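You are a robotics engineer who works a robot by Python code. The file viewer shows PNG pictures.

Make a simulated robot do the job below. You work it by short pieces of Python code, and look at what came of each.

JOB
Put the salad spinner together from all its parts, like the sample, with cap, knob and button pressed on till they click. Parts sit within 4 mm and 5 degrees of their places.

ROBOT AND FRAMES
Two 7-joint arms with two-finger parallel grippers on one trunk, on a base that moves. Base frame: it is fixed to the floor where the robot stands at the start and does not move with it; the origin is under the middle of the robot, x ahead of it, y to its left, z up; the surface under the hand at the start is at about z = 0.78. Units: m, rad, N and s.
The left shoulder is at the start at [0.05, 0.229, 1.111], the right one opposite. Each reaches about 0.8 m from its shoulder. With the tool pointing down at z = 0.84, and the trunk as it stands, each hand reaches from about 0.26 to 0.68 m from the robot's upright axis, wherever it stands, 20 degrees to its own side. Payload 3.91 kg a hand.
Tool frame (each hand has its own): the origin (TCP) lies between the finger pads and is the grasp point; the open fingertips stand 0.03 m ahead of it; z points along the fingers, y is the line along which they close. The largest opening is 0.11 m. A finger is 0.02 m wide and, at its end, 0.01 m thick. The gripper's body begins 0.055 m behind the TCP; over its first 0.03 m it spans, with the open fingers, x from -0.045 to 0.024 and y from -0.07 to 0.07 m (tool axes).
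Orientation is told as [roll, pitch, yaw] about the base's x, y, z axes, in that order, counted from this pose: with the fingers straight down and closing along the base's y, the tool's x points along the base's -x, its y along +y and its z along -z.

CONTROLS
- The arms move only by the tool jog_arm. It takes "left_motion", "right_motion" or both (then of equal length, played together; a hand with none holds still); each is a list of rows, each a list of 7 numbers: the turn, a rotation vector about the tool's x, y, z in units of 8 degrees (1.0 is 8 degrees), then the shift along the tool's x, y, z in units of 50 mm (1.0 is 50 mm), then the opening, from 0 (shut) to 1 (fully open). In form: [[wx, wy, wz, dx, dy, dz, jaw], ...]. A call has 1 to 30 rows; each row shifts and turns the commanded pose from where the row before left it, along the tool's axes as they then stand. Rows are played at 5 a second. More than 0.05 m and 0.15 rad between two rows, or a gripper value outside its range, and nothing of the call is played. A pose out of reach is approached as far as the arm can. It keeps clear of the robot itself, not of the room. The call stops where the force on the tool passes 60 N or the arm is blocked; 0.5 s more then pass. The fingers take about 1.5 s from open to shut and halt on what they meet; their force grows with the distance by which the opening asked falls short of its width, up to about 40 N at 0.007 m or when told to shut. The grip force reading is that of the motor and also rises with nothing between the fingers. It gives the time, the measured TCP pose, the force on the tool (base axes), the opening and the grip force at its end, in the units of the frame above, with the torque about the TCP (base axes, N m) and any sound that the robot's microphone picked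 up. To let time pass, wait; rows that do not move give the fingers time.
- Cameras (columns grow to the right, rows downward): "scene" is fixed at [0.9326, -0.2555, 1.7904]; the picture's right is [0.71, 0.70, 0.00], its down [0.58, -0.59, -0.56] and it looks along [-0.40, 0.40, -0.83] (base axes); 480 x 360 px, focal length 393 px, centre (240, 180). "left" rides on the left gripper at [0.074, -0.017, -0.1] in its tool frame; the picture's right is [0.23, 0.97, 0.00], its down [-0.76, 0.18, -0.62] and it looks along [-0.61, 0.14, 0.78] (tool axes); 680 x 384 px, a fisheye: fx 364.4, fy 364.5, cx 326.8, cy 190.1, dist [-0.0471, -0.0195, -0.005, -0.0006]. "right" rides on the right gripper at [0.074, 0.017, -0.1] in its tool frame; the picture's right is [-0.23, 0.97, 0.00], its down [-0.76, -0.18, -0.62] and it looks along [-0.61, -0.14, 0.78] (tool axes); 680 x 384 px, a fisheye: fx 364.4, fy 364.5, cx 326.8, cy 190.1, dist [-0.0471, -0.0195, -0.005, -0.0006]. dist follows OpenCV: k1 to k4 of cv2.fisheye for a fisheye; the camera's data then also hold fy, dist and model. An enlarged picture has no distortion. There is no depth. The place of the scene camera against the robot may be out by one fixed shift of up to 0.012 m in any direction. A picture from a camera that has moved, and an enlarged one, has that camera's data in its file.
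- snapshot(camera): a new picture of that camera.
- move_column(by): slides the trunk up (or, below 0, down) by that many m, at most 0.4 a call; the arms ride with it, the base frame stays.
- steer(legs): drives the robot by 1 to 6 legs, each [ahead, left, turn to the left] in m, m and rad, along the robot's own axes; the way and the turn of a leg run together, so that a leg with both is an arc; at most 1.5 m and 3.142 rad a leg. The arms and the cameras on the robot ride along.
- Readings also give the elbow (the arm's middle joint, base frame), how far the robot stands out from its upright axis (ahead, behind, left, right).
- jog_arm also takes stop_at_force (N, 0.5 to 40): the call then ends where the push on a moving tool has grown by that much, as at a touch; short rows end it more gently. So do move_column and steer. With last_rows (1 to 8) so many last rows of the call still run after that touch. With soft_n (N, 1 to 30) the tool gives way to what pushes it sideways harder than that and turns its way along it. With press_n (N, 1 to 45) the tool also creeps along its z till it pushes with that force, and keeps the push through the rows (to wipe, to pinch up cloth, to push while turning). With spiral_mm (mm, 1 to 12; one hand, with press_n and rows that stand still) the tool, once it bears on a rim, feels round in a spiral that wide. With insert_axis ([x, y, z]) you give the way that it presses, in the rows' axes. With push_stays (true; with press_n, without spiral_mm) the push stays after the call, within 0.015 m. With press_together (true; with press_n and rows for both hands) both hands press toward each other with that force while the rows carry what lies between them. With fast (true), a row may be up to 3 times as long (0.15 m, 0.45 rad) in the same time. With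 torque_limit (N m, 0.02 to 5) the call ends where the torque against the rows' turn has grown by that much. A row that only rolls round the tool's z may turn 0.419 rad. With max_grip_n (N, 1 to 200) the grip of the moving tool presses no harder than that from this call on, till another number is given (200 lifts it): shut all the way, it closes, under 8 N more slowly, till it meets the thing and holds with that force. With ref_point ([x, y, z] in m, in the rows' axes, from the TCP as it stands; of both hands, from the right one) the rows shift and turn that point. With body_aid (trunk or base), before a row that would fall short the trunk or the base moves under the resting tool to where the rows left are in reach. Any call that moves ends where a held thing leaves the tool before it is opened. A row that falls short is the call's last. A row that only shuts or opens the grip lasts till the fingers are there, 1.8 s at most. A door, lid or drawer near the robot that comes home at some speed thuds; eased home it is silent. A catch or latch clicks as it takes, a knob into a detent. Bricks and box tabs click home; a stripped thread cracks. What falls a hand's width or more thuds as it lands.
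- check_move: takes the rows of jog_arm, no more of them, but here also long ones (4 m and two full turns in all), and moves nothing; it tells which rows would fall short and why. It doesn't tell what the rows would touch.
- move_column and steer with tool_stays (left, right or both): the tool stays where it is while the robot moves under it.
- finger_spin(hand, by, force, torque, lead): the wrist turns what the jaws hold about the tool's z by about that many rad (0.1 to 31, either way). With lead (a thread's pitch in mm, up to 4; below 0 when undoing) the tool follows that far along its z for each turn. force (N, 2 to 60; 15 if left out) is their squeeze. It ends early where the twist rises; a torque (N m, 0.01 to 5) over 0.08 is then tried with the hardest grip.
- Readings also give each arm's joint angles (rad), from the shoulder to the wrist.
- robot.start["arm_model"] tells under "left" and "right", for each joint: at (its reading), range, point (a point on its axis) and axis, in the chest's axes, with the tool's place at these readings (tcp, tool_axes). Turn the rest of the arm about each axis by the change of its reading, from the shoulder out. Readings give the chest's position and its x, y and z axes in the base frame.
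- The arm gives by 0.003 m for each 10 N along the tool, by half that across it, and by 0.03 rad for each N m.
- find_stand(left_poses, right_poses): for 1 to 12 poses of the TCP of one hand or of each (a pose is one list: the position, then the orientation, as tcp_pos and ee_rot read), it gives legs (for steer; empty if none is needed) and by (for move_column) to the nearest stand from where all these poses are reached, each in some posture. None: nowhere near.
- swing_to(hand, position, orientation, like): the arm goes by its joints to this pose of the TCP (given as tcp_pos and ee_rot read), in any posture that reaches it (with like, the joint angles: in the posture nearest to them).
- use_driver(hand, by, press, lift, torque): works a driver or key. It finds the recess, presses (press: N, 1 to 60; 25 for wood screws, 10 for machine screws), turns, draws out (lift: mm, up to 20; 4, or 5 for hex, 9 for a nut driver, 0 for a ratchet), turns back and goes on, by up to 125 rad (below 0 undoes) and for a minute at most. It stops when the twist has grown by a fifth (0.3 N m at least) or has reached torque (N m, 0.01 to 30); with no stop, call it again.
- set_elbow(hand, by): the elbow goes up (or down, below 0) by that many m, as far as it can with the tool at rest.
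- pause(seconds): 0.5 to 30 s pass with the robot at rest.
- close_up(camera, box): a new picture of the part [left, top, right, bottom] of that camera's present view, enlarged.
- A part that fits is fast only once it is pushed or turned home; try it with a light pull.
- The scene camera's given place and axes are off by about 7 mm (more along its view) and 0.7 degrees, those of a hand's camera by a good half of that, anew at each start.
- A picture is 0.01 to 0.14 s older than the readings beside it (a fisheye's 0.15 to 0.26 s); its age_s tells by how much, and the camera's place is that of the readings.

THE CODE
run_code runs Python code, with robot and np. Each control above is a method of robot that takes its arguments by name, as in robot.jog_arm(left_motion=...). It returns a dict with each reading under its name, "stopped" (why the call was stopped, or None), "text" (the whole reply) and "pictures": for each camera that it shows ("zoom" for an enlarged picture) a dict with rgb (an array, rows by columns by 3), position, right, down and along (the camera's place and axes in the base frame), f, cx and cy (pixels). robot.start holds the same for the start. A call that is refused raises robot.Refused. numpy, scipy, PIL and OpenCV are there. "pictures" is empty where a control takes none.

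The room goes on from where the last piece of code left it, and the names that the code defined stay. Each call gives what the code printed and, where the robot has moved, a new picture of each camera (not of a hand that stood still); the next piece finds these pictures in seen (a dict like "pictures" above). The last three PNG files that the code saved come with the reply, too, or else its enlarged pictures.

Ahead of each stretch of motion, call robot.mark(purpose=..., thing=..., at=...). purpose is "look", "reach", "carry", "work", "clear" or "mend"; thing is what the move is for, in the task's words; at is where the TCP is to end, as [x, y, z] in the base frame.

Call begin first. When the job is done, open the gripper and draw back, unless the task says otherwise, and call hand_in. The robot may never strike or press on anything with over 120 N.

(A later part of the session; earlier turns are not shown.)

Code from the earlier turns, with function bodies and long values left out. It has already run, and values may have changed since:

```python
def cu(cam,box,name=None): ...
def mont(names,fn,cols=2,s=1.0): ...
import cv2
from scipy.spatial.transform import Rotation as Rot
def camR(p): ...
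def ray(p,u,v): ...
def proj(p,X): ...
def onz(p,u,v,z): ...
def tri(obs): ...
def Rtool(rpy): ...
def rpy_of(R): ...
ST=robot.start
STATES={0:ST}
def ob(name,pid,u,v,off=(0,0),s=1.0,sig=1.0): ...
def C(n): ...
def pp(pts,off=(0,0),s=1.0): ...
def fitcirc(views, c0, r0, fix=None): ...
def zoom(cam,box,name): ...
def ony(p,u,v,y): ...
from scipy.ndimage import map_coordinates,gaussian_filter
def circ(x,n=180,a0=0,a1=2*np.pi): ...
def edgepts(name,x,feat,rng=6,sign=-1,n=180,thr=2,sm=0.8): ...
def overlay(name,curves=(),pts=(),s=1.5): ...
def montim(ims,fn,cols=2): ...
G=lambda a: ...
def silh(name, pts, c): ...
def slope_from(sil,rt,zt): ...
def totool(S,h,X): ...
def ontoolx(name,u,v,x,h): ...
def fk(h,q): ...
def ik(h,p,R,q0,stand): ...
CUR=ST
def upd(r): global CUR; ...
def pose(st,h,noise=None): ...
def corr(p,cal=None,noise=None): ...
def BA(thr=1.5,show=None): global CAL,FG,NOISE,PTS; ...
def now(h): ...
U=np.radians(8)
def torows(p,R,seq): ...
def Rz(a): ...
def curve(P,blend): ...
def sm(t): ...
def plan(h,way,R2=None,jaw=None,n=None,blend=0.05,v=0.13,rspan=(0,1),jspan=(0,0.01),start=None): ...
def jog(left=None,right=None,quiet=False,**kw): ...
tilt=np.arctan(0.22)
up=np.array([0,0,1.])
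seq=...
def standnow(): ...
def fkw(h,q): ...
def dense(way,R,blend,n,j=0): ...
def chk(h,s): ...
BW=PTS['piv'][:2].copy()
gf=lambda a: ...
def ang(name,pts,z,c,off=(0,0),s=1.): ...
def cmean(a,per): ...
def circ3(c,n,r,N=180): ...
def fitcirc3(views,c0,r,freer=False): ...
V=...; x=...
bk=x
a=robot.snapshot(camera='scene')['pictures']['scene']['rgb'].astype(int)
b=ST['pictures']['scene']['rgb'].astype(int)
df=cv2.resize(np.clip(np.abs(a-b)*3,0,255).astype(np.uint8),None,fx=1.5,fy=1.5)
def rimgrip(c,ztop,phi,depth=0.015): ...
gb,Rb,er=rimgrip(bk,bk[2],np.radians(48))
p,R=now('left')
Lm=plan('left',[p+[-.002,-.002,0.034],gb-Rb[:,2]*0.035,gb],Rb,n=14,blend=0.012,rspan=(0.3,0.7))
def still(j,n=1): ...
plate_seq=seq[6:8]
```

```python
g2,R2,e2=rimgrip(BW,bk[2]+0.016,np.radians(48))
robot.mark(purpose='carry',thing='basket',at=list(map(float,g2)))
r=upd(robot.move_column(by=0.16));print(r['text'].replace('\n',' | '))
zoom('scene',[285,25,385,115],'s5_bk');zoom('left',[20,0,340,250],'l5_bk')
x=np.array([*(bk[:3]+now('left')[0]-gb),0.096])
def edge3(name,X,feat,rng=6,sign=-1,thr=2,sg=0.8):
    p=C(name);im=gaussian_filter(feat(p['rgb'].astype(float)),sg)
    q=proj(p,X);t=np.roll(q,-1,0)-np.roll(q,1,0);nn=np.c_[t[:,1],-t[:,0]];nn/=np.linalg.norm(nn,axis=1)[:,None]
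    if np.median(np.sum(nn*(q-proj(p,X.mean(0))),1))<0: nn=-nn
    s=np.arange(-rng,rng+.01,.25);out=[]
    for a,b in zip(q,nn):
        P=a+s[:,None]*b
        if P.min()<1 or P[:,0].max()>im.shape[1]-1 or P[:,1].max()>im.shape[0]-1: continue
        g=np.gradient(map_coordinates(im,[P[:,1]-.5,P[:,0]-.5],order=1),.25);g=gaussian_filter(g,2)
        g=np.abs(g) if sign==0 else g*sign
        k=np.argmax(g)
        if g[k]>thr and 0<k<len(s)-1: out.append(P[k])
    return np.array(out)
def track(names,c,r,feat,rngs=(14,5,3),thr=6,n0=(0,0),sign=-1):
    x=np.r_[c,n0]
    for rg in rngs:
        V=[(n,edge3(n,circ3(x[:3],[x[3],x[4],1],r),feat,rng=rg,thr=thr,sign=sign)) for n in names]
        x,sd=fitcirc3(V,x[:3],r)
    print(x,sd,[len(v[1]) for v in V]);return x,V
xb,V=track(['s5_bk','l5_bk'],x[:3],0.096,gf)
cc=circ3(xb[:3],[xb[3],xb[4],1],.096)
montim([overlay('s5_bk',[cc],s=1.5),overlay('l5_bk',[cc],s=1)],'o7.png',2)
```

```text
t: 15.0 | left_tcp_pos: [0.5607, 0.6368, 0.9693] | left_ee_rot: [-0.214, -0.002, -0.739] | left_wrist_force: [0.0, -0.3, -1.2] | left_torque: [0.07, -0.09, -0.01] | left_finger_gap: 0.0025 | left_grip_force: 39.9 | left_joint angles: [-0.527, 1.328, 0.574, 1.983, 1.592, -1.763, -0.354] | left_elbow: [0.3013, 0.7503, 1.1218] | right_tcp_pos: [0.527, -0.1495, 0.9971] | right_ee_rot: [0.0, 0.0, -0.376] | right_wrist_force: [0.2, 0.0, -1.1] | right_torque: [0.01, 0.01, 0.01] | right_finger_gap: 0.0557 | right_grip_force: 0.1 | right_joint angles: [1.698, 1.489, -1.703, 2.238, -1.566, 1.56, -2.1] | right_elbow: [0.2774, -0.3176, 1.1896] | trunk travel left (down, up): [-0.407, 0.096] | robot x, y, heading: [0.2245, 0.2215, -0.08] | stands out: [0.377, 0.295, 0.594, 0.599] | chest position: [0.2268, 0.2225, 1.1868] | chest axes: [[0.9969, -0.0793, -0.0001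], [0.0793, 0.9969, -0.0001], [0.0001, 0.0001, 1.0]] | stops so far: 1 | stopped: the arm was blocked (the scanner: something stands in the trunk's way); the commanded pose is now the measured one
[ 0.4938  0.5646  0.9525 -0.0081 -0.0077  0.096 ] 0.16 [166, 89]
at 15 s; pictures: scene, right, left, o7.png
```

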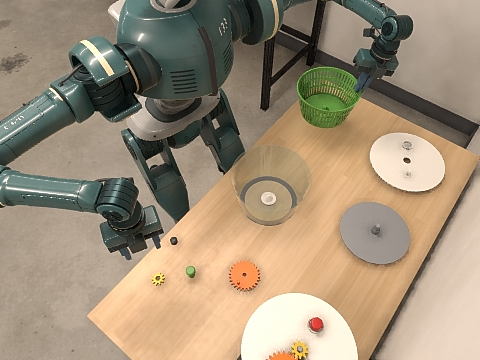

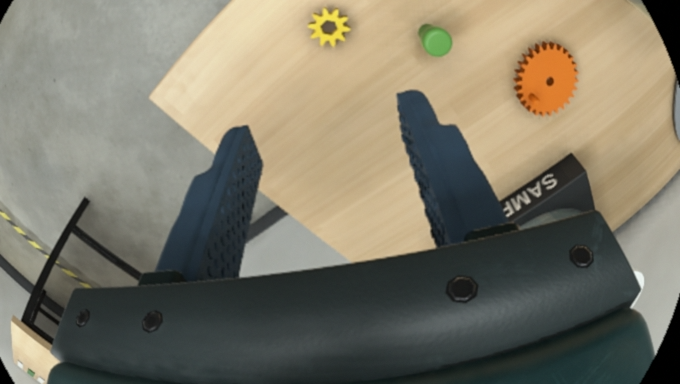

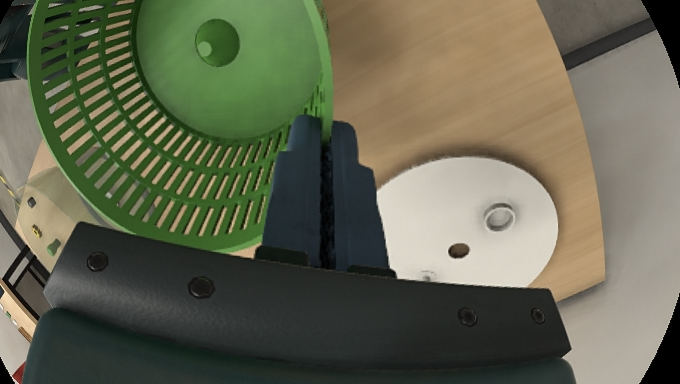

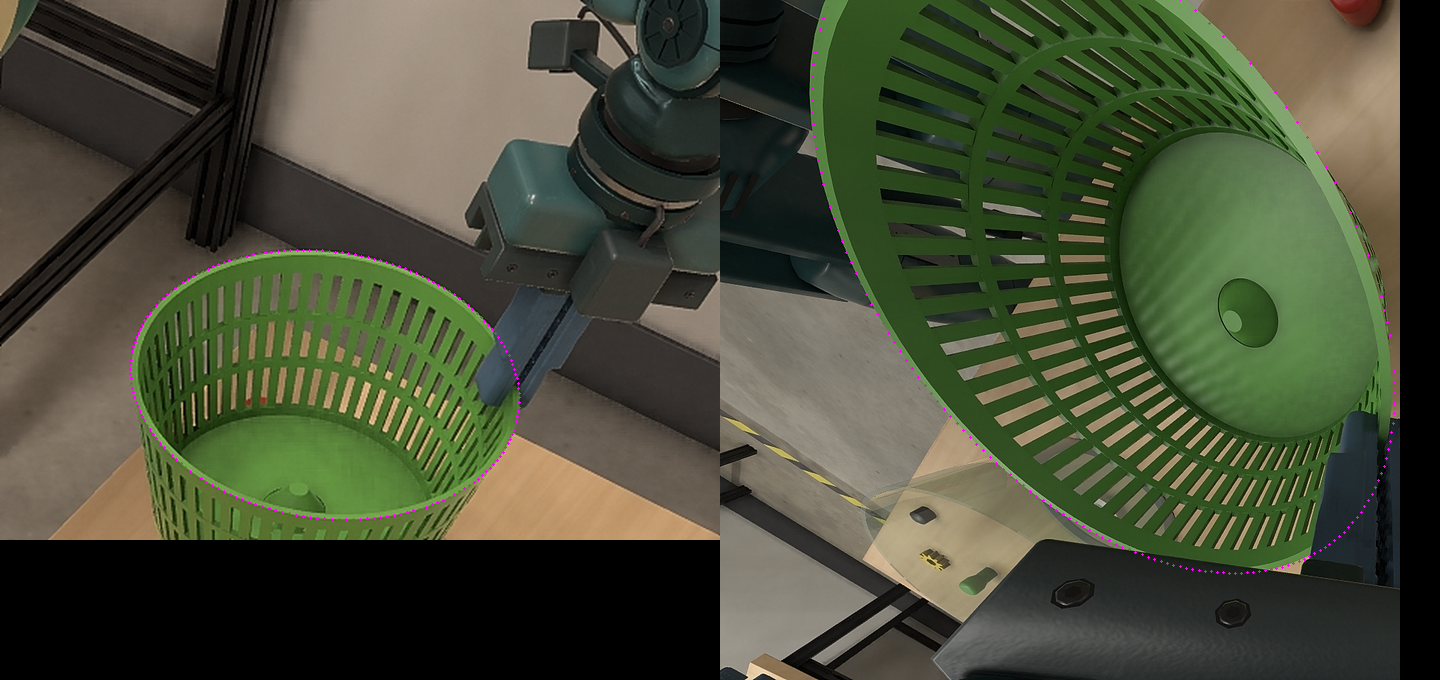

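```python
p,R=now('left')
zc=gb[2]+0.142
for ph in [20,48,80,110]:
    g2,R2,e2=rimgrip(BW,bk[2],np.radians(ph))
    for mid,ph1 in [([.52,.455],48),([.60,.455],48),([.66,.44],48),([.54,.455],15),([.60,.455],15)]:
        g1,R1,_=rimgrip(mid,bk[2],np.radians(ph1))
        s2=[(np.r_[g1[:2],p[2]],R1,0),(np.r_[g1[:2],zc],R1,0),(np.r_[g2[:2],zc],R2,0),(g2+up*0.015,R2,0),(g2+up*0.07,R2,0)]+plate_seq
        print(ph,mid,ph1,chk('left',s2)[:110])
```

```text
20 [0.52, 0.455] 48 every row is in reach
20 [0.6, 0.455] 48 left hand would fall short: row 3, 4, 5, 6, 7 (row 3: joint 1, 2 at its end (1 is at the shoulder); short by 0
20 [0.66, 0.44] 48 every row is in reach
20 [0.54, 0.455] 15 left hand would fall short: row 3, 4, 5, 6, 7 (row 3: joint 1, 2 at its end (1 is at the shoulder); short by 0
20 [0.6, 0.455] 15 every row is in reach
48 [0.52, 0.455] 48 left hand would fall short: row 4, 5, 6, 7 (row 4: joint 1, 2 at its end (1 is at the shoulder); short by 0.05
48 [0.6, 0.455] 48 left hand would fall short: row 4, 5, 6, 7 (row 4: joint 1, 2 at its end (1 is at the shoulder); short by 0.05
48 [0.66, 0.44] 48 left hand would fall short: row 4, 5, 6, 7 (row 4: joint 1, 2 at its end (1 is at the shoulder); short by 0.05
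48 [0.54, 0.455] 15 left hand would fall short: row 4, 5, 6, 7 (row 4: joint 1, 2 at its end (1 is at the shoulder); short by 0.05
48 [0.6, 0.455] 15 left hand would fall short: row 4, 5, 6, 7 (row 4: joint 1, 2 at its end (1 is at the shoulder); short by 0.05
80 [0.52, 0.455] 48 left hand would fall short: row 6, 7 (row 6: joint 1, 2 at its end (1 is at the shoulder); short by 0.157 m an
80 [0.6, 0.455] 48 left hand would fall short: row 6, 7 (row 6: joint 1, 2 at its end (1 is at the shoulder); short by 0.157 m an
80 [0.66, 0.44] 48 left hand would fall short: row 6, 7 (row 6: joint 1, 2 at its end (1 is at the shoulder); short by 0.156 m an
80 [0.54, 0.455] 15 left hand would fall short: row 6, 7 (row 6: joint 1, 2 at its end (1 is at the shoulder); short by 0.157 m an
80 [0.6, 0.455] 15 left hand would fall short: row 6, 7 (row 6: joint 1, 2 at its end (1 is at the shoulder); short by 0.157 m an
110 [0.52, 0.455] 48 left hand would fall short: row 6, 7 (row 6: joint 1, 2 at its end (1 is at the shoulder); short by 0.157 m an
110 [0.6, 0.455] 48 left hand would fall short: row 6, 7 (row 6: joint 1, 2 at its end (1 is at the shoulder); short by 0.157 m an
110 [0.66, 0.44] 48 left hand would fall short: row 6, 7 (row 6: joint 1, 2 at its end (1 is at the shoulder); short by 0.157 m an
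110 [0.54, 0.455] 15 left hand would fall short: row 6, 7 (row 6: joint 1, 2 at its end (1 is at the shoulder); short by 0.157 m an
110 [0.6, 0.455] 15 left hand would fall short: row 6, 7 (row 6: joint 1, 2 at its end (1 is at the shoulder); short by 0.157 m an
at 15 s; pictures: scene
```

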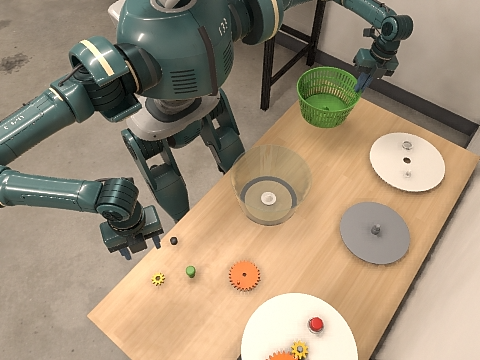

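```python
r=upd(robot.set_elbow(hand='left',by=-0.07));print(r['text'].replace('\n',' | '))
p,R=now('left')
for ph in [48,65,80]:
    g2,R2,e2=rimgrip(BW,bk[2],np.radians(ph))
    for mid,ph1 in [([.52,.455],48),([.56,.455],48)]:
        g1,R1,_=rimgrip(mid,bk[2],np.radians(ph1))
        s2=[(np.r_[g1[:2],p[2]],R1,0),(np.r_[g1[:2],zc],R1,0),(np.r_[g2[:2],zc],R2,0),(g2+up*0.015,R2,0),(g2+up*0.07,R2,0)]+plate_seq
        print(ph,mid,ph1,chk('left',s2)[:110])
```

```text
t: 16.0 | left_tcp_pos: [0.5608, 0.6366, 0.9691] | left_ee_rot: [-0.214, -0.002, -0.739] | left_wrist_force: [0.2, -0.2, -1.2] | left_torque: [0.07, -0.08, 0.01] | left_finger_gap: 0.0025 | left_grip_force: 40.2 | left_joint angles: [-0.197, 1.119, 0.422, 1.983, 1.436, -2.002, -0.368] | left_elbow: [0.3098, 0.7317, 1.0586] | right_tcp_pos: [0.5269, -0.1495, 0.9969] | right_ee_rot: [0.0, 0.001, -0.373] | right_wrist_force: [0.7, 0.2, -0.2] | right_torque: [-0.02, 0.05, 0.03] | right_finger_gap: 0.0557 | right_grip_force: 0.0 | right_joint angles: [1.696, 1.489, -1.703, 2.238, -1.567, 1.559, -2.1] | right_elbow: [0.2774, -0.3176, 1.1896] | trunk travel left (down, up): [-0.407, 0.096] | robot x, y, heading: [0.2245, 0.2215, -0.08] | stands out: [0.377, 0.295, 0.576, 0.599] | chest position: [0.2268, 0.2225, 1.1872] | chest axes: [[0.9969, -0.0793, -0.0002], [0.0793, 0.9969, -0.0001], [0.0002, 0.0001, 1.0]] | stops so far: 1
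48 [0.52, 0.455] 48 every row is in reach
48 [0.56, 0.455] 48 every row is in reach
65 [0.52, 0.455] 48 every row is in reach
65 [0.56, 0.455] 48 every row is in reach
80 [0.52, 0.455] 48 every row is in reach
80 [0.56, 0.455] 48 every row is in reach
at 16 s; pictures: scene
```

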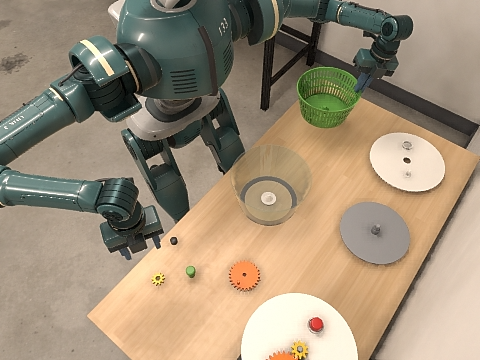

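```python
def inhand(h,c,n,st=None):
    p,R=pose(max(STATES) if st is None else st,h);n=np.array(n,float);return R.T@(np.array(c)-p),R.T@(n/np.linalg.norm(n))
def level(R,nt):
    n=R@nt;ax=np.cross(n,up);return Rot.from_rotvec(ax/max(np.linalg.norm(ax),1e-9)*np.arcsin(np.linalg.norm(ax))).as_matrix()@R
def rowsto(h,rows):
    p,R=now(h);out=[]
    for w in rows:
        p=p+R@np.array(w[3:6])*.05;R=R@Rot.from_rotvec(np.array(w[:3])*U).as_matrix();out.append((p,R,w[6]*.11))
    return out
ct,nt=inhand('left',xb[:3],[xb[3],xb[4],1])
p,R=now('left');Rl=level(R,nt);off=-Rl@ct
way=[np.array([.535,.49,.958])+off,np.array([.55,.425,1.026])+off,np.r_[BW-er[:2]*.003,1.026]+off,np.r_[BW-er[:2]*.003,0.918]+off]
Lm=plan('left',way,Rl,n=24,blend=[.04,.03,.035])
S_=rowsto('left',Lm)
for a,b,_ in S_:
    c=a+b@ct;D=np.linalg.norm(c[:2]-BW);zb=c[2]-.0975;print(round(D,3),round(zb,3),end=' ; ')
print(chk('left',S_+plate_seq))
```

```text
0.335 0.855 ; 0.325 0.856 ; 0.313 0.857 ; 0.298 0.857 ; 0.281 0.86 ; 0.263 0.866 ; 0.245 0.878 ; 0.228 0.894 ; 0.21 0.911 ; 0.188 0.924 ; 0.162 0.928 ; 0.136 0.928 ; 0.109 0.928 ; 0.083 0.928 ; 0.057 0.928 ; 0.032 0.928 ; 0.01 0.922 ; 0.002 0.904 ; 0.003 0.884 ; 0.003 0.866 ; 0.003 0.85 ; 0.003 0.837 ; 0.003 0.827 ; 0.003 0.82 ; every row is in reach
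at 16 s; pictures: scene
```

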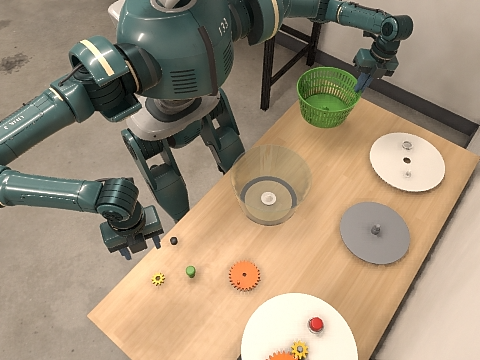

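```python
robot.mark(purpose='carry',thing='basket',at=list(map(float,np.r_[BW,0.892]+off)))
r=jog(Lm)
zoom('scene',[212,130,332,230],'s6_bk');zoom('left',[20,0,400,250],'l6_bk')
p,R=now('left')
xb,V=track(['s6_bk','l6_bk'],p+R@ct,0.096,gf)
cc=circ3(xb[:3],[xb[3],xb[4],1],.096,90);bw=np.r_[BW,0.9062,0.111]
montim([overlay('s6_bk',[cc,circ(bw,90)],s=1.5),overlay('l6_bk',[cc,circ(bw,90)],s=1)],'o8.png',2)
```

```text
t: 21.2 | left_tcp_pos: [0.6329, 0.3016, 0.9327] | left_ee_rot: [-0.228, 0.002, -0.738] | left_wrist_force: [-0.3, 0.3, -0.5] | left_torque: [0.09, -0.06, -0.01] | left_finger_gap: 0.0025 | left_grip_force: 40.2 | left_joint angles: [1.122, 0.668, -1.241, 1.885, 1.452, -1.606, 0.494] | left_elbow: [0.5401, 0.6044, 1.0807] | left joints allow a turn about the tool's z of: [3.491, -2.443] | chest position: [0.2273, 0.2224, 1.187] | stops so far: 1
[ 0.5658  0.2295  0.9172 -0.0009  0.0021  0.096 ] 0.18 [159, 110]
at 21 s; pictures: scene, left, o8.png
```

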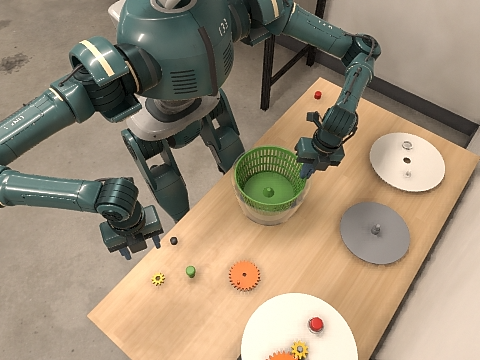

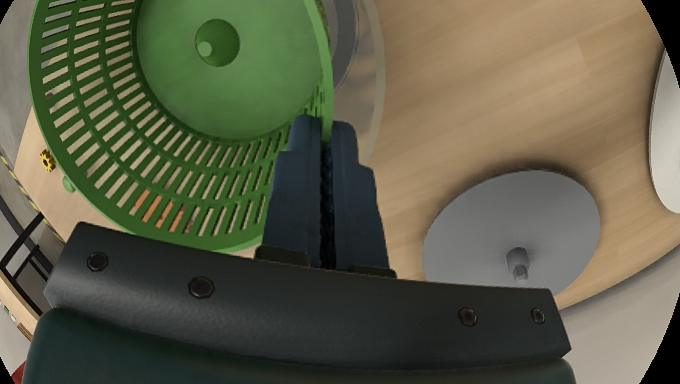

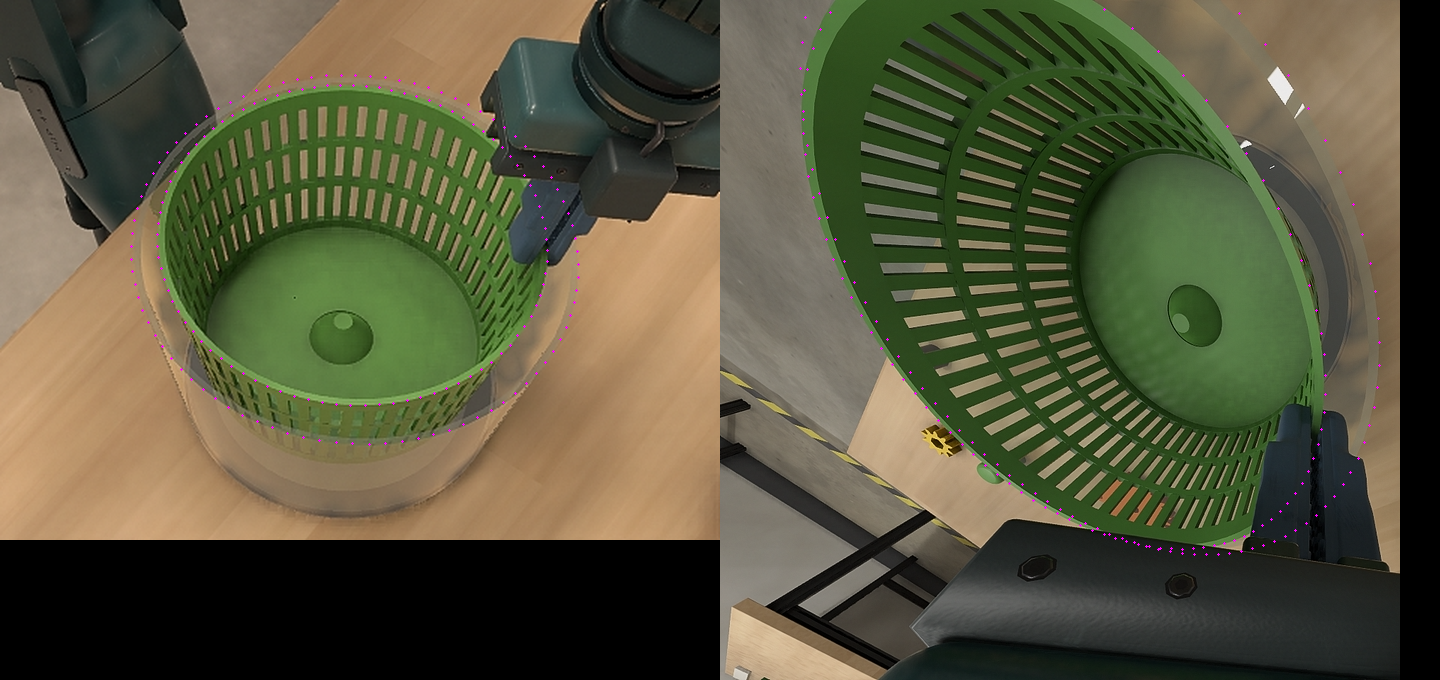

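```python
zoom('left',[485,230,550,292],'l6_hub');mont(['l6_hub'],'o9.png',1,1.0)
p,R=now('left');dv=np.r_[BW-er[:2]*.0033,0.894]-xb[:3]
r=jog(plan('left',[p+dv],n=6),stop_at_force=3)
```

```text
t: 23.3 | left_tcp_pos: [0.6325, 0.3005, 0.9089] | left_ee_rot: [-0.228, 0.0, -0.736] | left_wrist_force: [0.8, 0.5, 0.9] | left_torque: [0.13, -0.11, 0.02] | left_finger_gap: 0.0025 | left_grip_force: 40.0 | left_joint angles: [1.096, 0.67, -1.281, 1.871, 1.415, -1.557, 0.482] | left_elbow: [0.5376, 0.6048, 1.0743] | left joints allow a turn about the tool's z of: [3.491, -2.618] | chest position: [0.2272, 0.2224, 1.1873] | stops so far: 1
at 23 s; pictures: scene, left, o9.png
```

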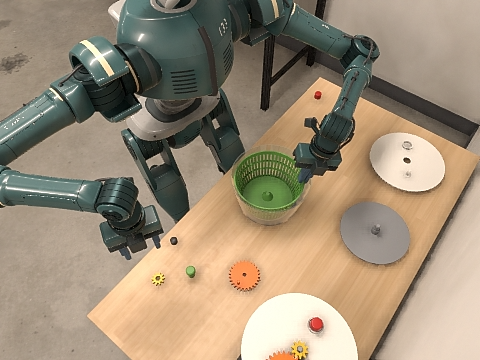

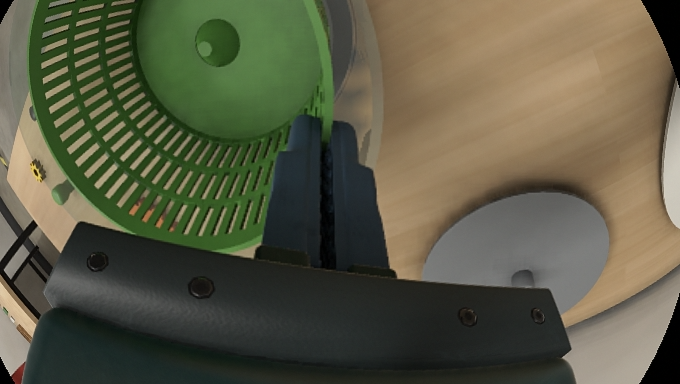

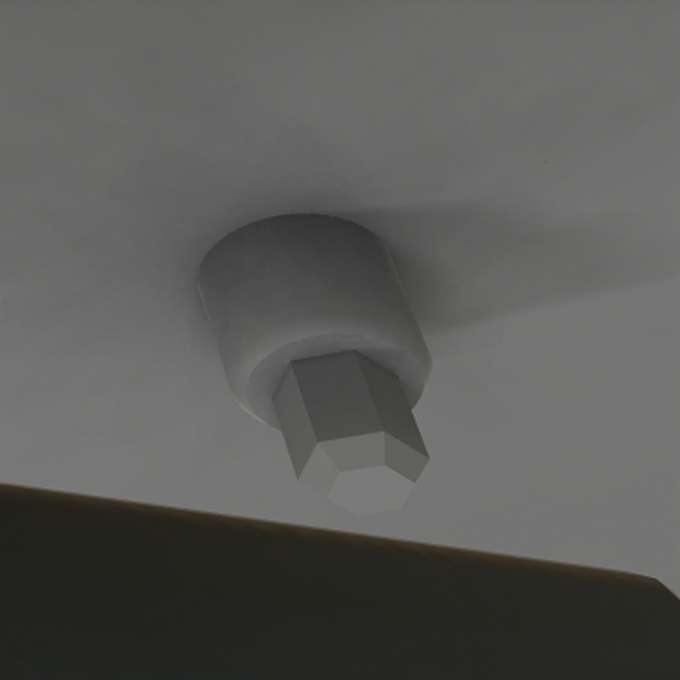

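```python
ob('l6_hub','hex',372,490,sig=1.5)
p,R=now('left')
robot.mark(purpose='clear',thing='basket',at=list(map(float,p-R[:,2]*0.05)))
rows=[[0,0,0,0,0,0,0.008/.11],[0,0,0,0,-0.002/.05,0,0.008/.11],[0,0,0,0,0,0,0.008/.11]]+[[0,0,0,0,0,-z/.05,0.008/.11] for z in(.003,.005,.008,.012,.012,.010)]
r=jog(rows)
PL=PTS['hex'][:2].copy();Rpl=Rtool([0,0,-0.74])
robot.mark(purpose='reach',thing='drive plate',at=[float(PL[0]),float(PL[1]),0.823])
p,R=now('left')
Lm=plan('left',[np.r_[PL,0.95],np.r_[PL,0.872]],Rpl,jaw=0.044,blend=0.075,n=12,jspan=(0.1,0.8))
print(chk('left',rowsto('left',Lm)))
r=jog(Lm)
zoom('scene',[212,135,332,230],'s9_bk')
xb,V=track(['s9_bk'],np.r_[BW,0.8887],0.096,gf,rngs=(4,3))
print(fitcirc(V,xb[:3],0.096,{2:0.8887}))
q=proj(corr(dict(r['pictures']['left'],cam='left',st=max(STATES))),np.r_[PL,.81])[0]
zoom('left',[q[0]-50,max(0,q[1]-50),q[0]+50,q[1]+50],'l9_hub')
montim([overlay('s9_bk',[circ([*BW,0.8887,.096],90),circ(bw,90),np.r_[BW,0.811]],s=1.5),overlay('l9_hub',[PTS['hex']],s=1)],'o10.png',2)
```

```text
t: 25.8 | left_tcp_pos: [0.637, 0.3069, 0.9591] | left_ee_rot: [-0.226, 0.0, -0.736] | left_wrist_force: [-0.5, 0.3, 0.0] | left_torque: [0.03, 0.0, 0.01] | left_finger_gap: 0.0088 | left_grip_force: 0.1 | left_joint angles: [1.173, 0.684, -1.216, 1.895, 1.508, -1.646, 0.503] | left_elbow: [0.5422, 0.6109, 1.0948] | left joints allow a turn about the tool's z of: [3.491, -2.443] | chest position: [0.2272, 0.2223, 1.1873] | stops so far: 1
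every row is in reach
t: 28.7 | left_tcp_pos: [0.8487, 0.3615, 0.8713] | left_ee_rot: [-0.001, -0.001, -0.742] | left_wrist_force: [-0.2, 0.0, 0.0] | left_torque: [0.03, -0.01, -0.01] | left_finger_gap: 0.0443 | left_grip_force: 0.1 | left_joint angles: [1.251, 0.326, -1.321, 0.833, 1.253, -1.47, -0.178] | left_elbow: [0.5878, 0.5035, 1.0986] | left joints allow a turn about the tool's z of: [2.793, -3.142] | chest position: [0.2266, 0.2223, 1.1868] | stops so far: 1
[0.5666 0.2309 0.8877 0.005  0.0002 0.096 ] 0.01 [180]
(array([0.5669, 0.2303, 0.8887, 0.096 ]), np.float64(0.14))
Traceback (most recent call last):
  File "code32", line 16, in <module>
    q=proj(corr(dict(r['pictures']['left'],cam='left',st=max(STATES))),np.r_[PL,.81])[0]
                     ~~~~~~~~~~~~~^^^^^^^^
KeyError: 'left'
at 29 s; pictures: scene, left, 159_zoom.png
```

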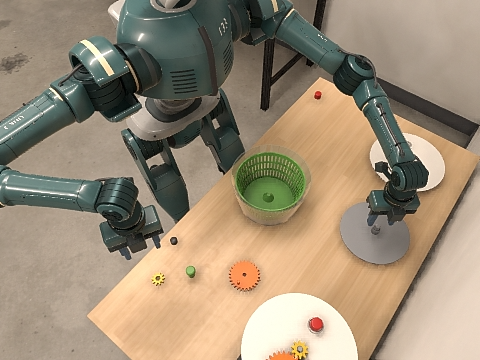

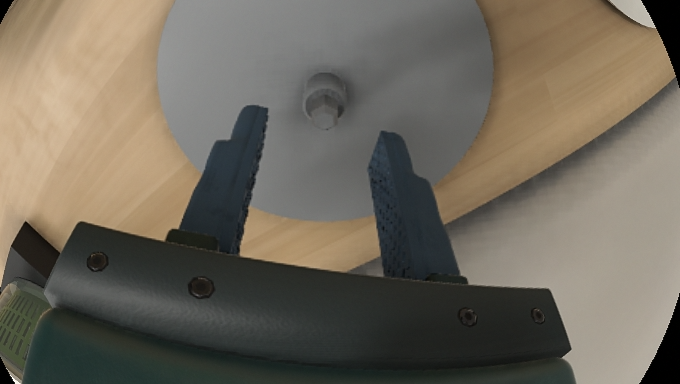

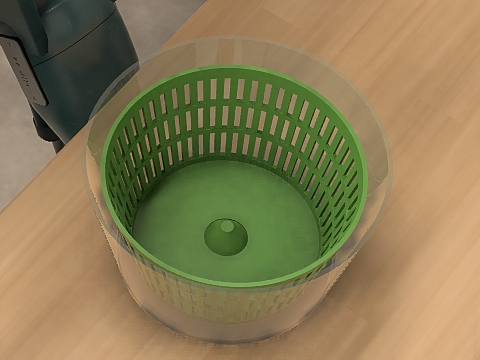

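```python
def zat(cam,X,half,name):
    p=corr(dict(robot.snapshot(camera=cam)['pictures'][cam],cam=cam,st=max(STATES)));q=proj(p,X)[0];H,W=p['rgb'].shape[:2]
    hy=half*0.75 if cam=='scene' else half
    return zoom(cam,[float(max(0,q[0]-half)),float(max(0,q[1]-hy)),float(min(W,q[0]+half)),float(min(H,q[1]+hy))],name)
zat('left',np.r_[PL,.81],45,'l9_hub');zat('scene',np.r_[PL,.825],30,'s9_hub');zoom('left',[150,0,500,230],'l9_plate')
montim([overlay('s9_bk',[circ([*BW,0.8877,.096],90),circ(bw,90),np.r_[BW,0.811]],s=1.5),overlay('l9_hub',[PTS['hex']],s=1),overlay('s9_hub',[PTS['hex']],s=1.5),overlay('l9_plate',[circ([*PL,.79,.0955])],s=1)],'o10.png',2)
```

```text
at 29 s; pictures: o10.png
```

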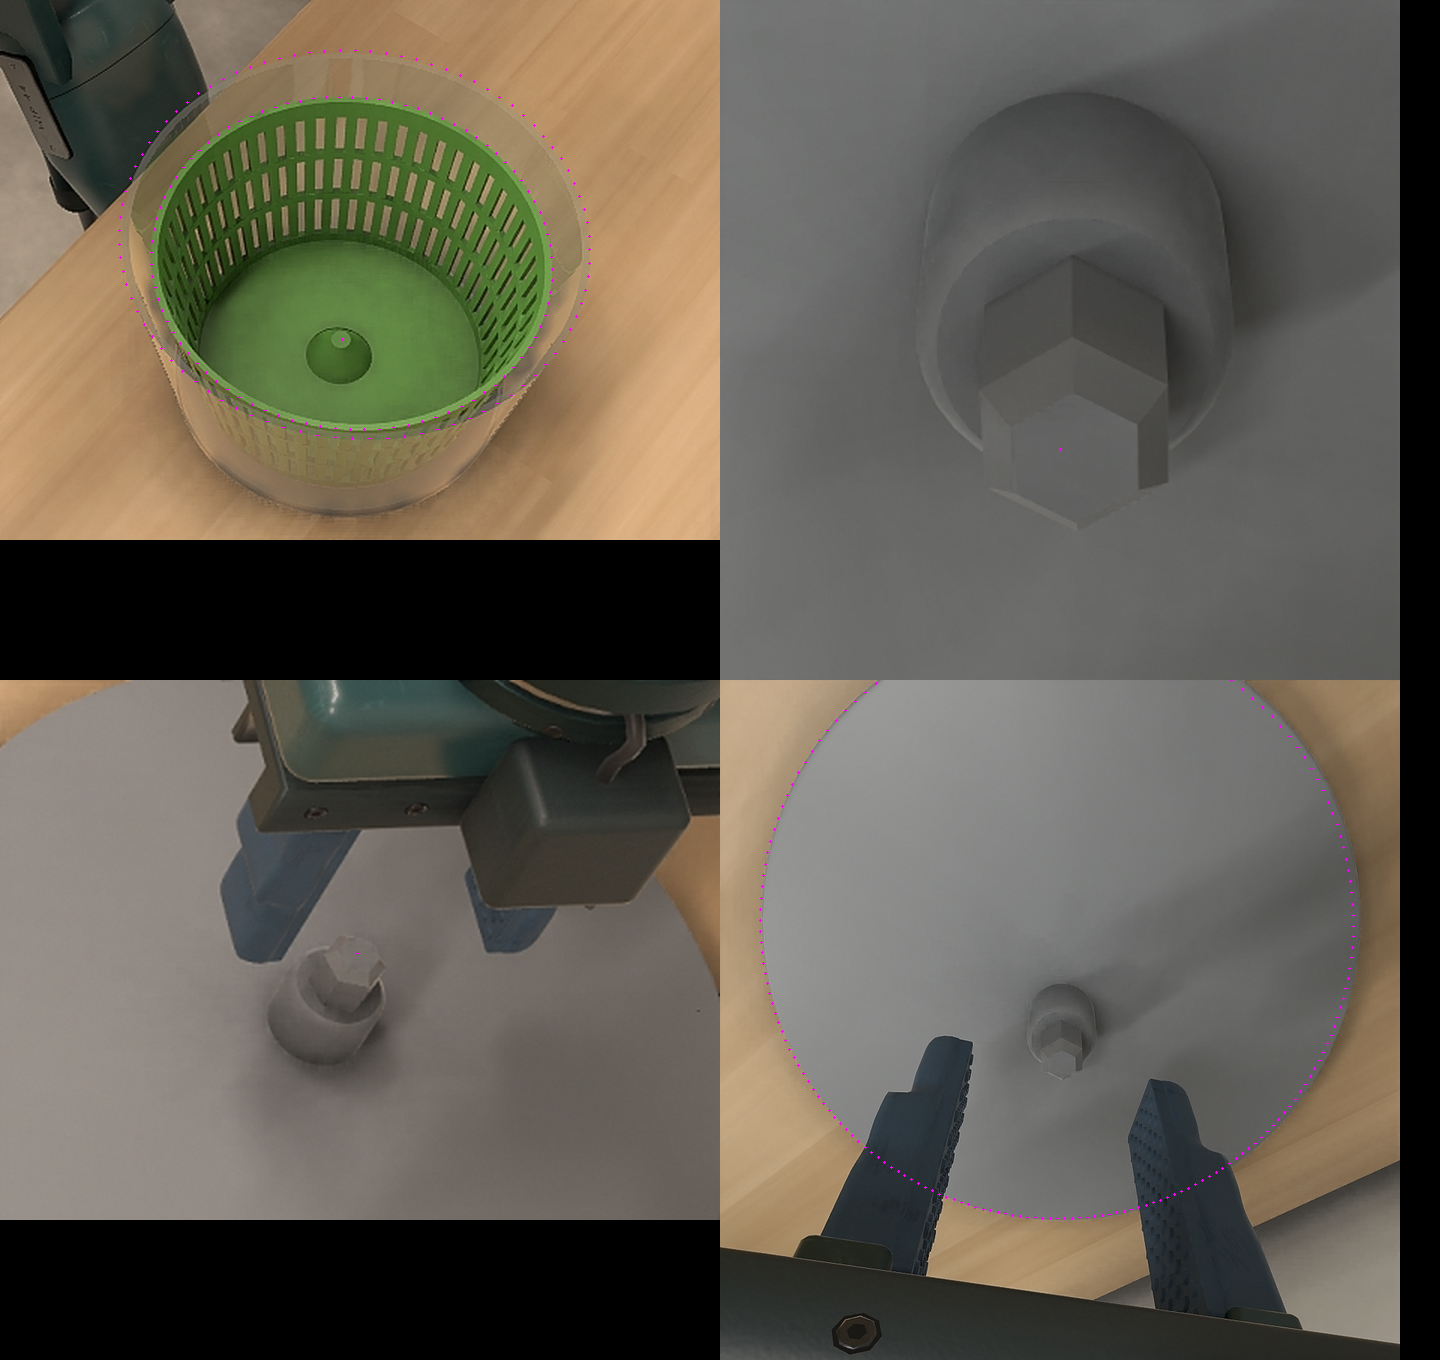

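```python
ob('l9_hub','hex',1075.5,457.5,(720,0),sig=2)
BA(show=['hex','piv','lpost'])
a,r_,c=ang('l9_hub',[(1073,392),(1137,423),(1139,488),(1078,522),(1015,490),(1012,426)],PTS['hex'][2],None,(720,0));print('shaft top',cmean(a,60),r_.mean(),c)
for z in (.820,.8195,.819): 
    a,r_,c=ang('l9_hub',[(1073,337),(1168,383),(1169,482),(1079,530),(984,486),(980,388)],z,None,(720,0));print('shaft',z,cmean(a,60),r_.mean(),c)
def est(h): return pose(max(STATES),h)
PL=PTS['hex'][:2].copy()
robot.mark(purpose='reach',thing='drive plate',at=[float(PL[0]),float(PL[1]),0.8235])
Lm=plan('left',[np.r_[PL,0.8235]],Rpl,jaw=0.036,n=6,start=est('left'),jspan=(0,1))
r=jog(Lm)
```

```text
s1_lf ('F', 'left', -1, -1) [2.1 0.6]
43.5 {'scene': array([ 0.0024,  0.0026,  0.0131, -0.0065, -0.0021, -0.0001]), 'left': array([-0.0015, -0.001 , -0.0002, -0.007 ,  0.0094,  0.0067]), 'right': array([ 0.    ,  0.0008,  0.0106, -0.0007, -0.0022,  0.0001])} [0.0097 0.0009 0.0291 0.7801]
hex [0.8485 0.3618 0.8236]
piv [0.567  0.2316 0.8063]
lpost [0.8089 0.5909 0.814 ]
{(2, 'left'): array([ 1.1,  0.2,  1.6, -0.9, -0.7,  0.6]), (3, 'left'): array([-0.5,  0. , -0.2,  0.5,  0.2, -1.9]), (8, 'left'): array([ 0.5,  0.1,  1.4,  0.2, -1. , -0. ]), (11, 'left'): array([-0.8, -0.1, -0.1, -0. ,  0.1,  0. ])}
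shaft top -27.948172800388782 0.0046688326947432425 [0.8486 0.3618]
shaft 0.82 -28.055966577366345 0.007098190273310272 [0.8488 0.3617]
shaft 0.8195 -28.05596657736639 0.0071216789552938226 [0.8491 0.3615]
shaft 0.819 -28.055966577366164 0.007145167637277373 [0.8493 0.3614]
t: 30.4 | left_tcp_pos: [0.8485, 0.3619, 0.8229] | left_ee_rot: [-0.002, 0.001, -0.736] | left_wrist_force: [-0.7, 0.5, 0.7] | left_torque: [-0.04, 0.03, 0.03] | left_finger_gap: 0.0357 | left_grip_force: 0.1 | left_joint angles: [1.187, 0.262, -1.323, 0.693, 1.227, -1.379, -0.237] | left_elbow: [0.5837, 0.4846, 1.078] | left joints allow a turn about the tool's z of: [2.793, -3.316] | chest position: [0.2266, 0.2222, 1.1868] | stops so far: 1
at 30 s; pictures: scene, left
```

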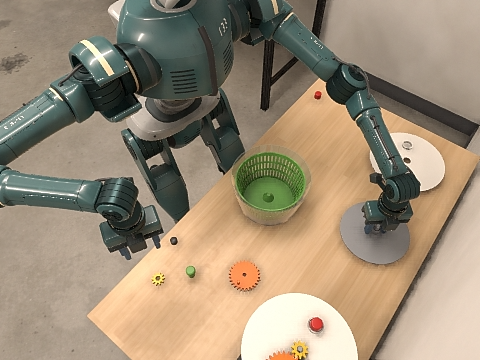

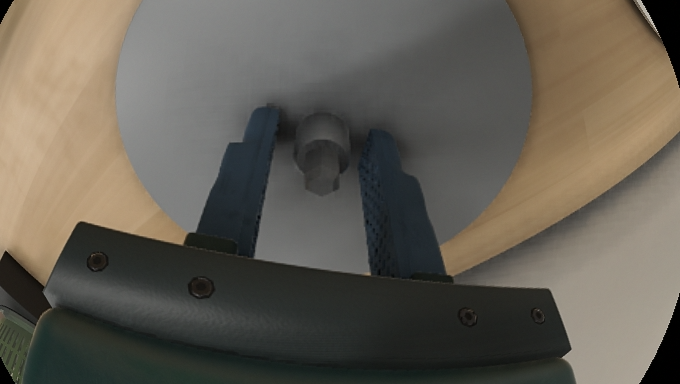

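```python
r=jog(still(0))
assert 0.017<CUR['left_finger_gap']<0.025
BW=np.array([0.5667,0.2311])
robot.mark(purpose='carry',thing='drive plate',at=[float(BW[0]),float(BW[1]),0.924])
p,R=now('left');zg_pl=p[2]
Lm=plan('left',[p+[0,0,.04],np.r_[PL+(BW-PL)*0.1,0.976],np.r_[BW,0.976],np.r_[BW,0.946]],Rpl,n=20,blend=[.02,.06,.025])
print(chk('left',rowsto('left',Lm)))
r=jog(Lm)
zoom('scene',[212,130,332,225],'s12');zoom('left',[60,0,590,260],'l12')
p,R=now('left');c=p+[0,0,0.79-zg_pl];bw=np.r_[BW,0.9058,0.111]
montim([overlay('s12',[circ([*c,.0955],90),circ(bw,90)],s=1.5),overlay('l12',[circ([*c,.0955],90),circ(bw,90)],s=1.2)],'o11.png',2)
```

```text
t: 31.2 | left_tcp_pos: [0.8485, 0.3621, 0.823] | left_ee_rot: [-0.002, 0.001, -0.736] | left_wrist_force: [0.0, 0.3, 0.8] | left_mean force: [0.09, -0.01, 0.0] | left_torque: [-0.01, 0.01, -0.01] | left_finger_gap: 0.0207 | left_grip_force: 40.1 | left_joint angles: [1.187, 0.262, -1.323, 0.693, 1.227, -1.377, -0.236] | left_elbow: [0.5837, 0.4846, 1.078] | left joints allow a turn about the tool's z of: [2.793, -3.316] | chest position: [0.2266, 0.2222, 1.1868] | stops so far: 1
every row is in reach
t: 35.7 | left_tcp_pos: [0.5661, 0.2306, 0.9465] | left_ee_rot: [-0.002, -0.001, -0.74] | left_wrist_force: [0.5, -0.7, -1.9] | left_torque: [-0.04, -0.02, 0.01] | left_finger_gap: 0.0207 | left_grip_force: 40.6 | left_joint angles: [1.264, 0.41, -1.438, 2.053, 1.323, -1.703, 0.942] | left_elbow: [0.5804, 0.5299, 1.0989] | left joints allow a turn about the tool's z of: [3.84, -2.094] | chest position: [0.2275, 0.223, 1.1868] | stops so far: 1
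at 36 s; pictures: scene, left, o11.png
```

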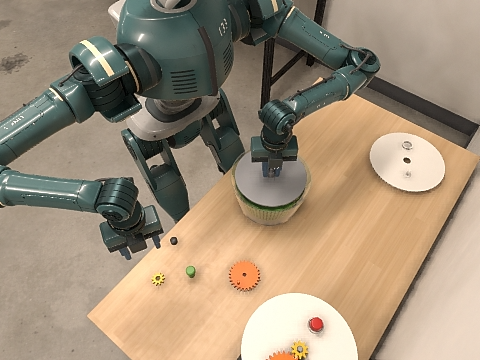

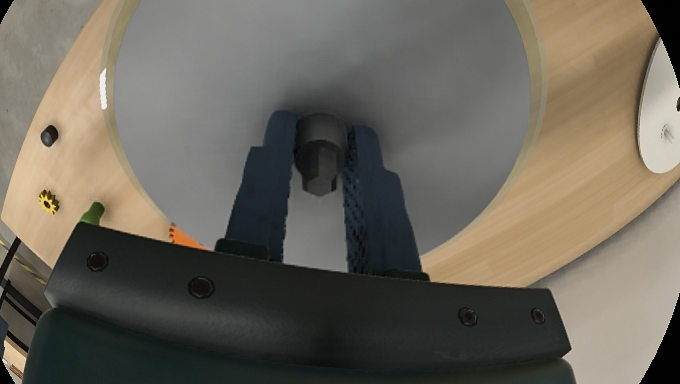

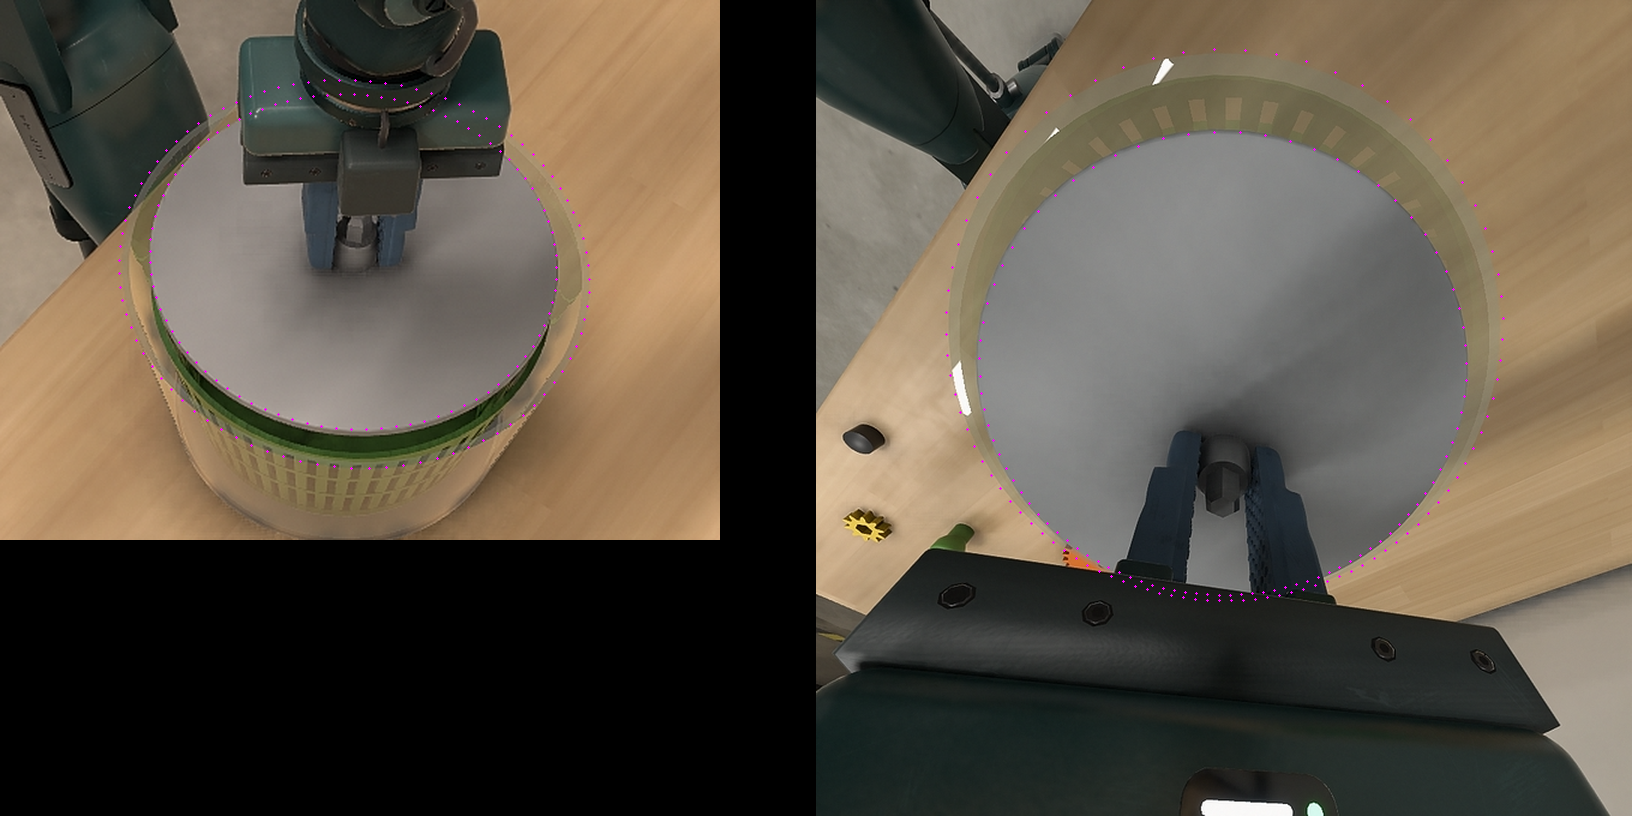

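```python
p,R=now('left')
r=jog(plan('left',[np.r_[BW+[0,0.0002],0.9215]],Rpl,n=9),stop_at_force=4)
```

```text
t: 38.1 | left_tcp_pos: [0.5663, 0.231, 0.9232] | left_ee_rot: [0.005, -0.003, -0.743] | left_wrist_force: [0.3, 1.1, 0.9] | left_torque: [0.0, 0.06, 0.01] | left_finger_gap: 0.0207 | left_grip_force: 40.1 | left_joint angles: [1.23, 0.412, -1.473, 2.037, 1.267, -1.676, 0.93] | left_elbow: [0.5771, 0.5296, 1.092] | left joints allow a turn about the tool's z of: [4.014, -2.094] | chest position: [0.2274, 0.223, 1.1868] | stops so far: 1 | stopped in row 9 (left hand): the force on the tool changed by as much as was asked; the commanded pose now lies on the row's line, as far along as the tool got
at 38 s; pictures: scene, left
```

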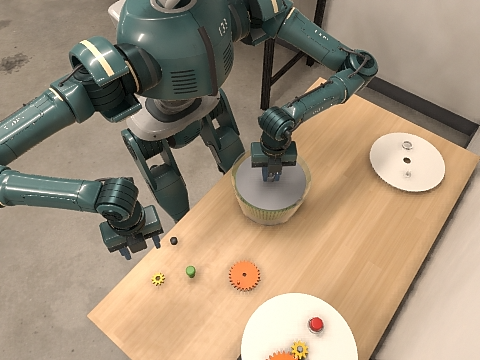

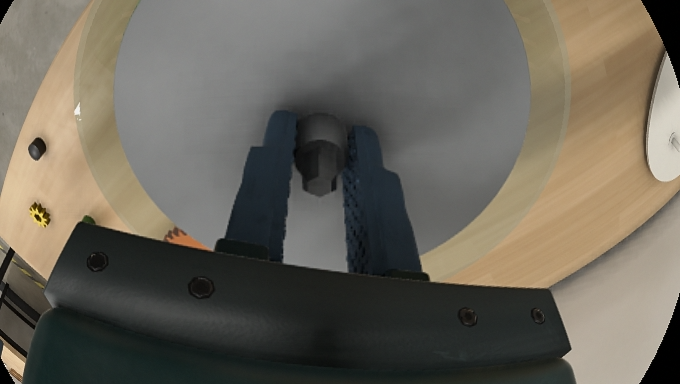

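```python
p,R=now('left')
robot.mark(purpose='clear',thing='drive plate',at=list(map(float,p+[0,0,.05])))
r=jog(still(0.034))
LP=PTS['lpost'][:2].copy();dl=PTS['lring'][:2]-LP;yl=np.arctan2(dl[1],dl[0])-np.pi/2;Rlid=Rtool([0,0,yl]);print(np.degrees(yl))
robot.mark(purpose='reach',thing='lid',at=[float(LP[0]),float(LP[1]),0.823])
Lm=plan('left',[np.r_[p[:2],0.985],np.r_[LP,0.93],np.r_[LP,0.862]],Rlid,n=20,blend=[.03,.06],rspan=(0.15,0.92),jaw=0.028,jspan=(.5,.55))
print(chk('left',rowsto('left',Lm)))
r=jog(Lm)
zoom('scene',[212,135,332,230],'s14');zat('scene',np.r_[BW,.912],20,'s14_hub');zat('left',np.r_[LP+dl*0.2,.80],90,'l14')
montim([overlay('s14',[circ([*BW,.8905,.0955],90),circ(bw,90)],s=1.5),overlay('s14_hub',[np.r_[BW,.9241]],s=1.5),overlay('l14',[PTS['lpost'],PTS['lhole']],s=1)],'o12.png',2)
```

```text
t: 39.0 | left_tcp_pos: [0.5663, 0.231, 0.9232] | left_ee_rot: [0.005, -0.003, -0.743] | left_wrist_force: [-0.4, 0.7, -1.0] | left_mean force: [0.09, 0.13, 0.06] | left_torque: [0.02, 0.0, -0.03] | left_finger_gap: 0.0337 | left_grip_force: 0.1 | left_joint angles: [1.23, 0.412, -1.473, 2.037, 1.267, -1.676, 0.93] | left_elbow: [0.5774, 0.531, 1.0886] | left joints allow a turn about the tool's z of: [4.014, -2.094] | chest position: [0.2274, 0.223, 1.1868] | stops so far: 1
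31.385694264906085
every row is in reach
t: 43.4 | left_tcp_pos: [0.8089, 0.5929, 0.8642] | left_ee_rot: [0.005, -0.002, 0.547] | left_wrist_force: [0.2, -0.2, -0.9] | left_torque: [0.02, 0.0, -0.01] | left_finger_gap: 0.0278 | left_grip_force: 0.2 | left_joint angles: [1.162, 0.831, -1.274, 1.023, 1.34, -1.424, 0.794] | left_elbow: [0.5189, 0.6448, 1.1045] | left joints allow a turn about the tool's z of: [3.665, -2.269] | chest position: [0.2274, 0.2231, 1.1863] | stops so far: 1
at 43 s; pictures: scene, left, o12.png
```

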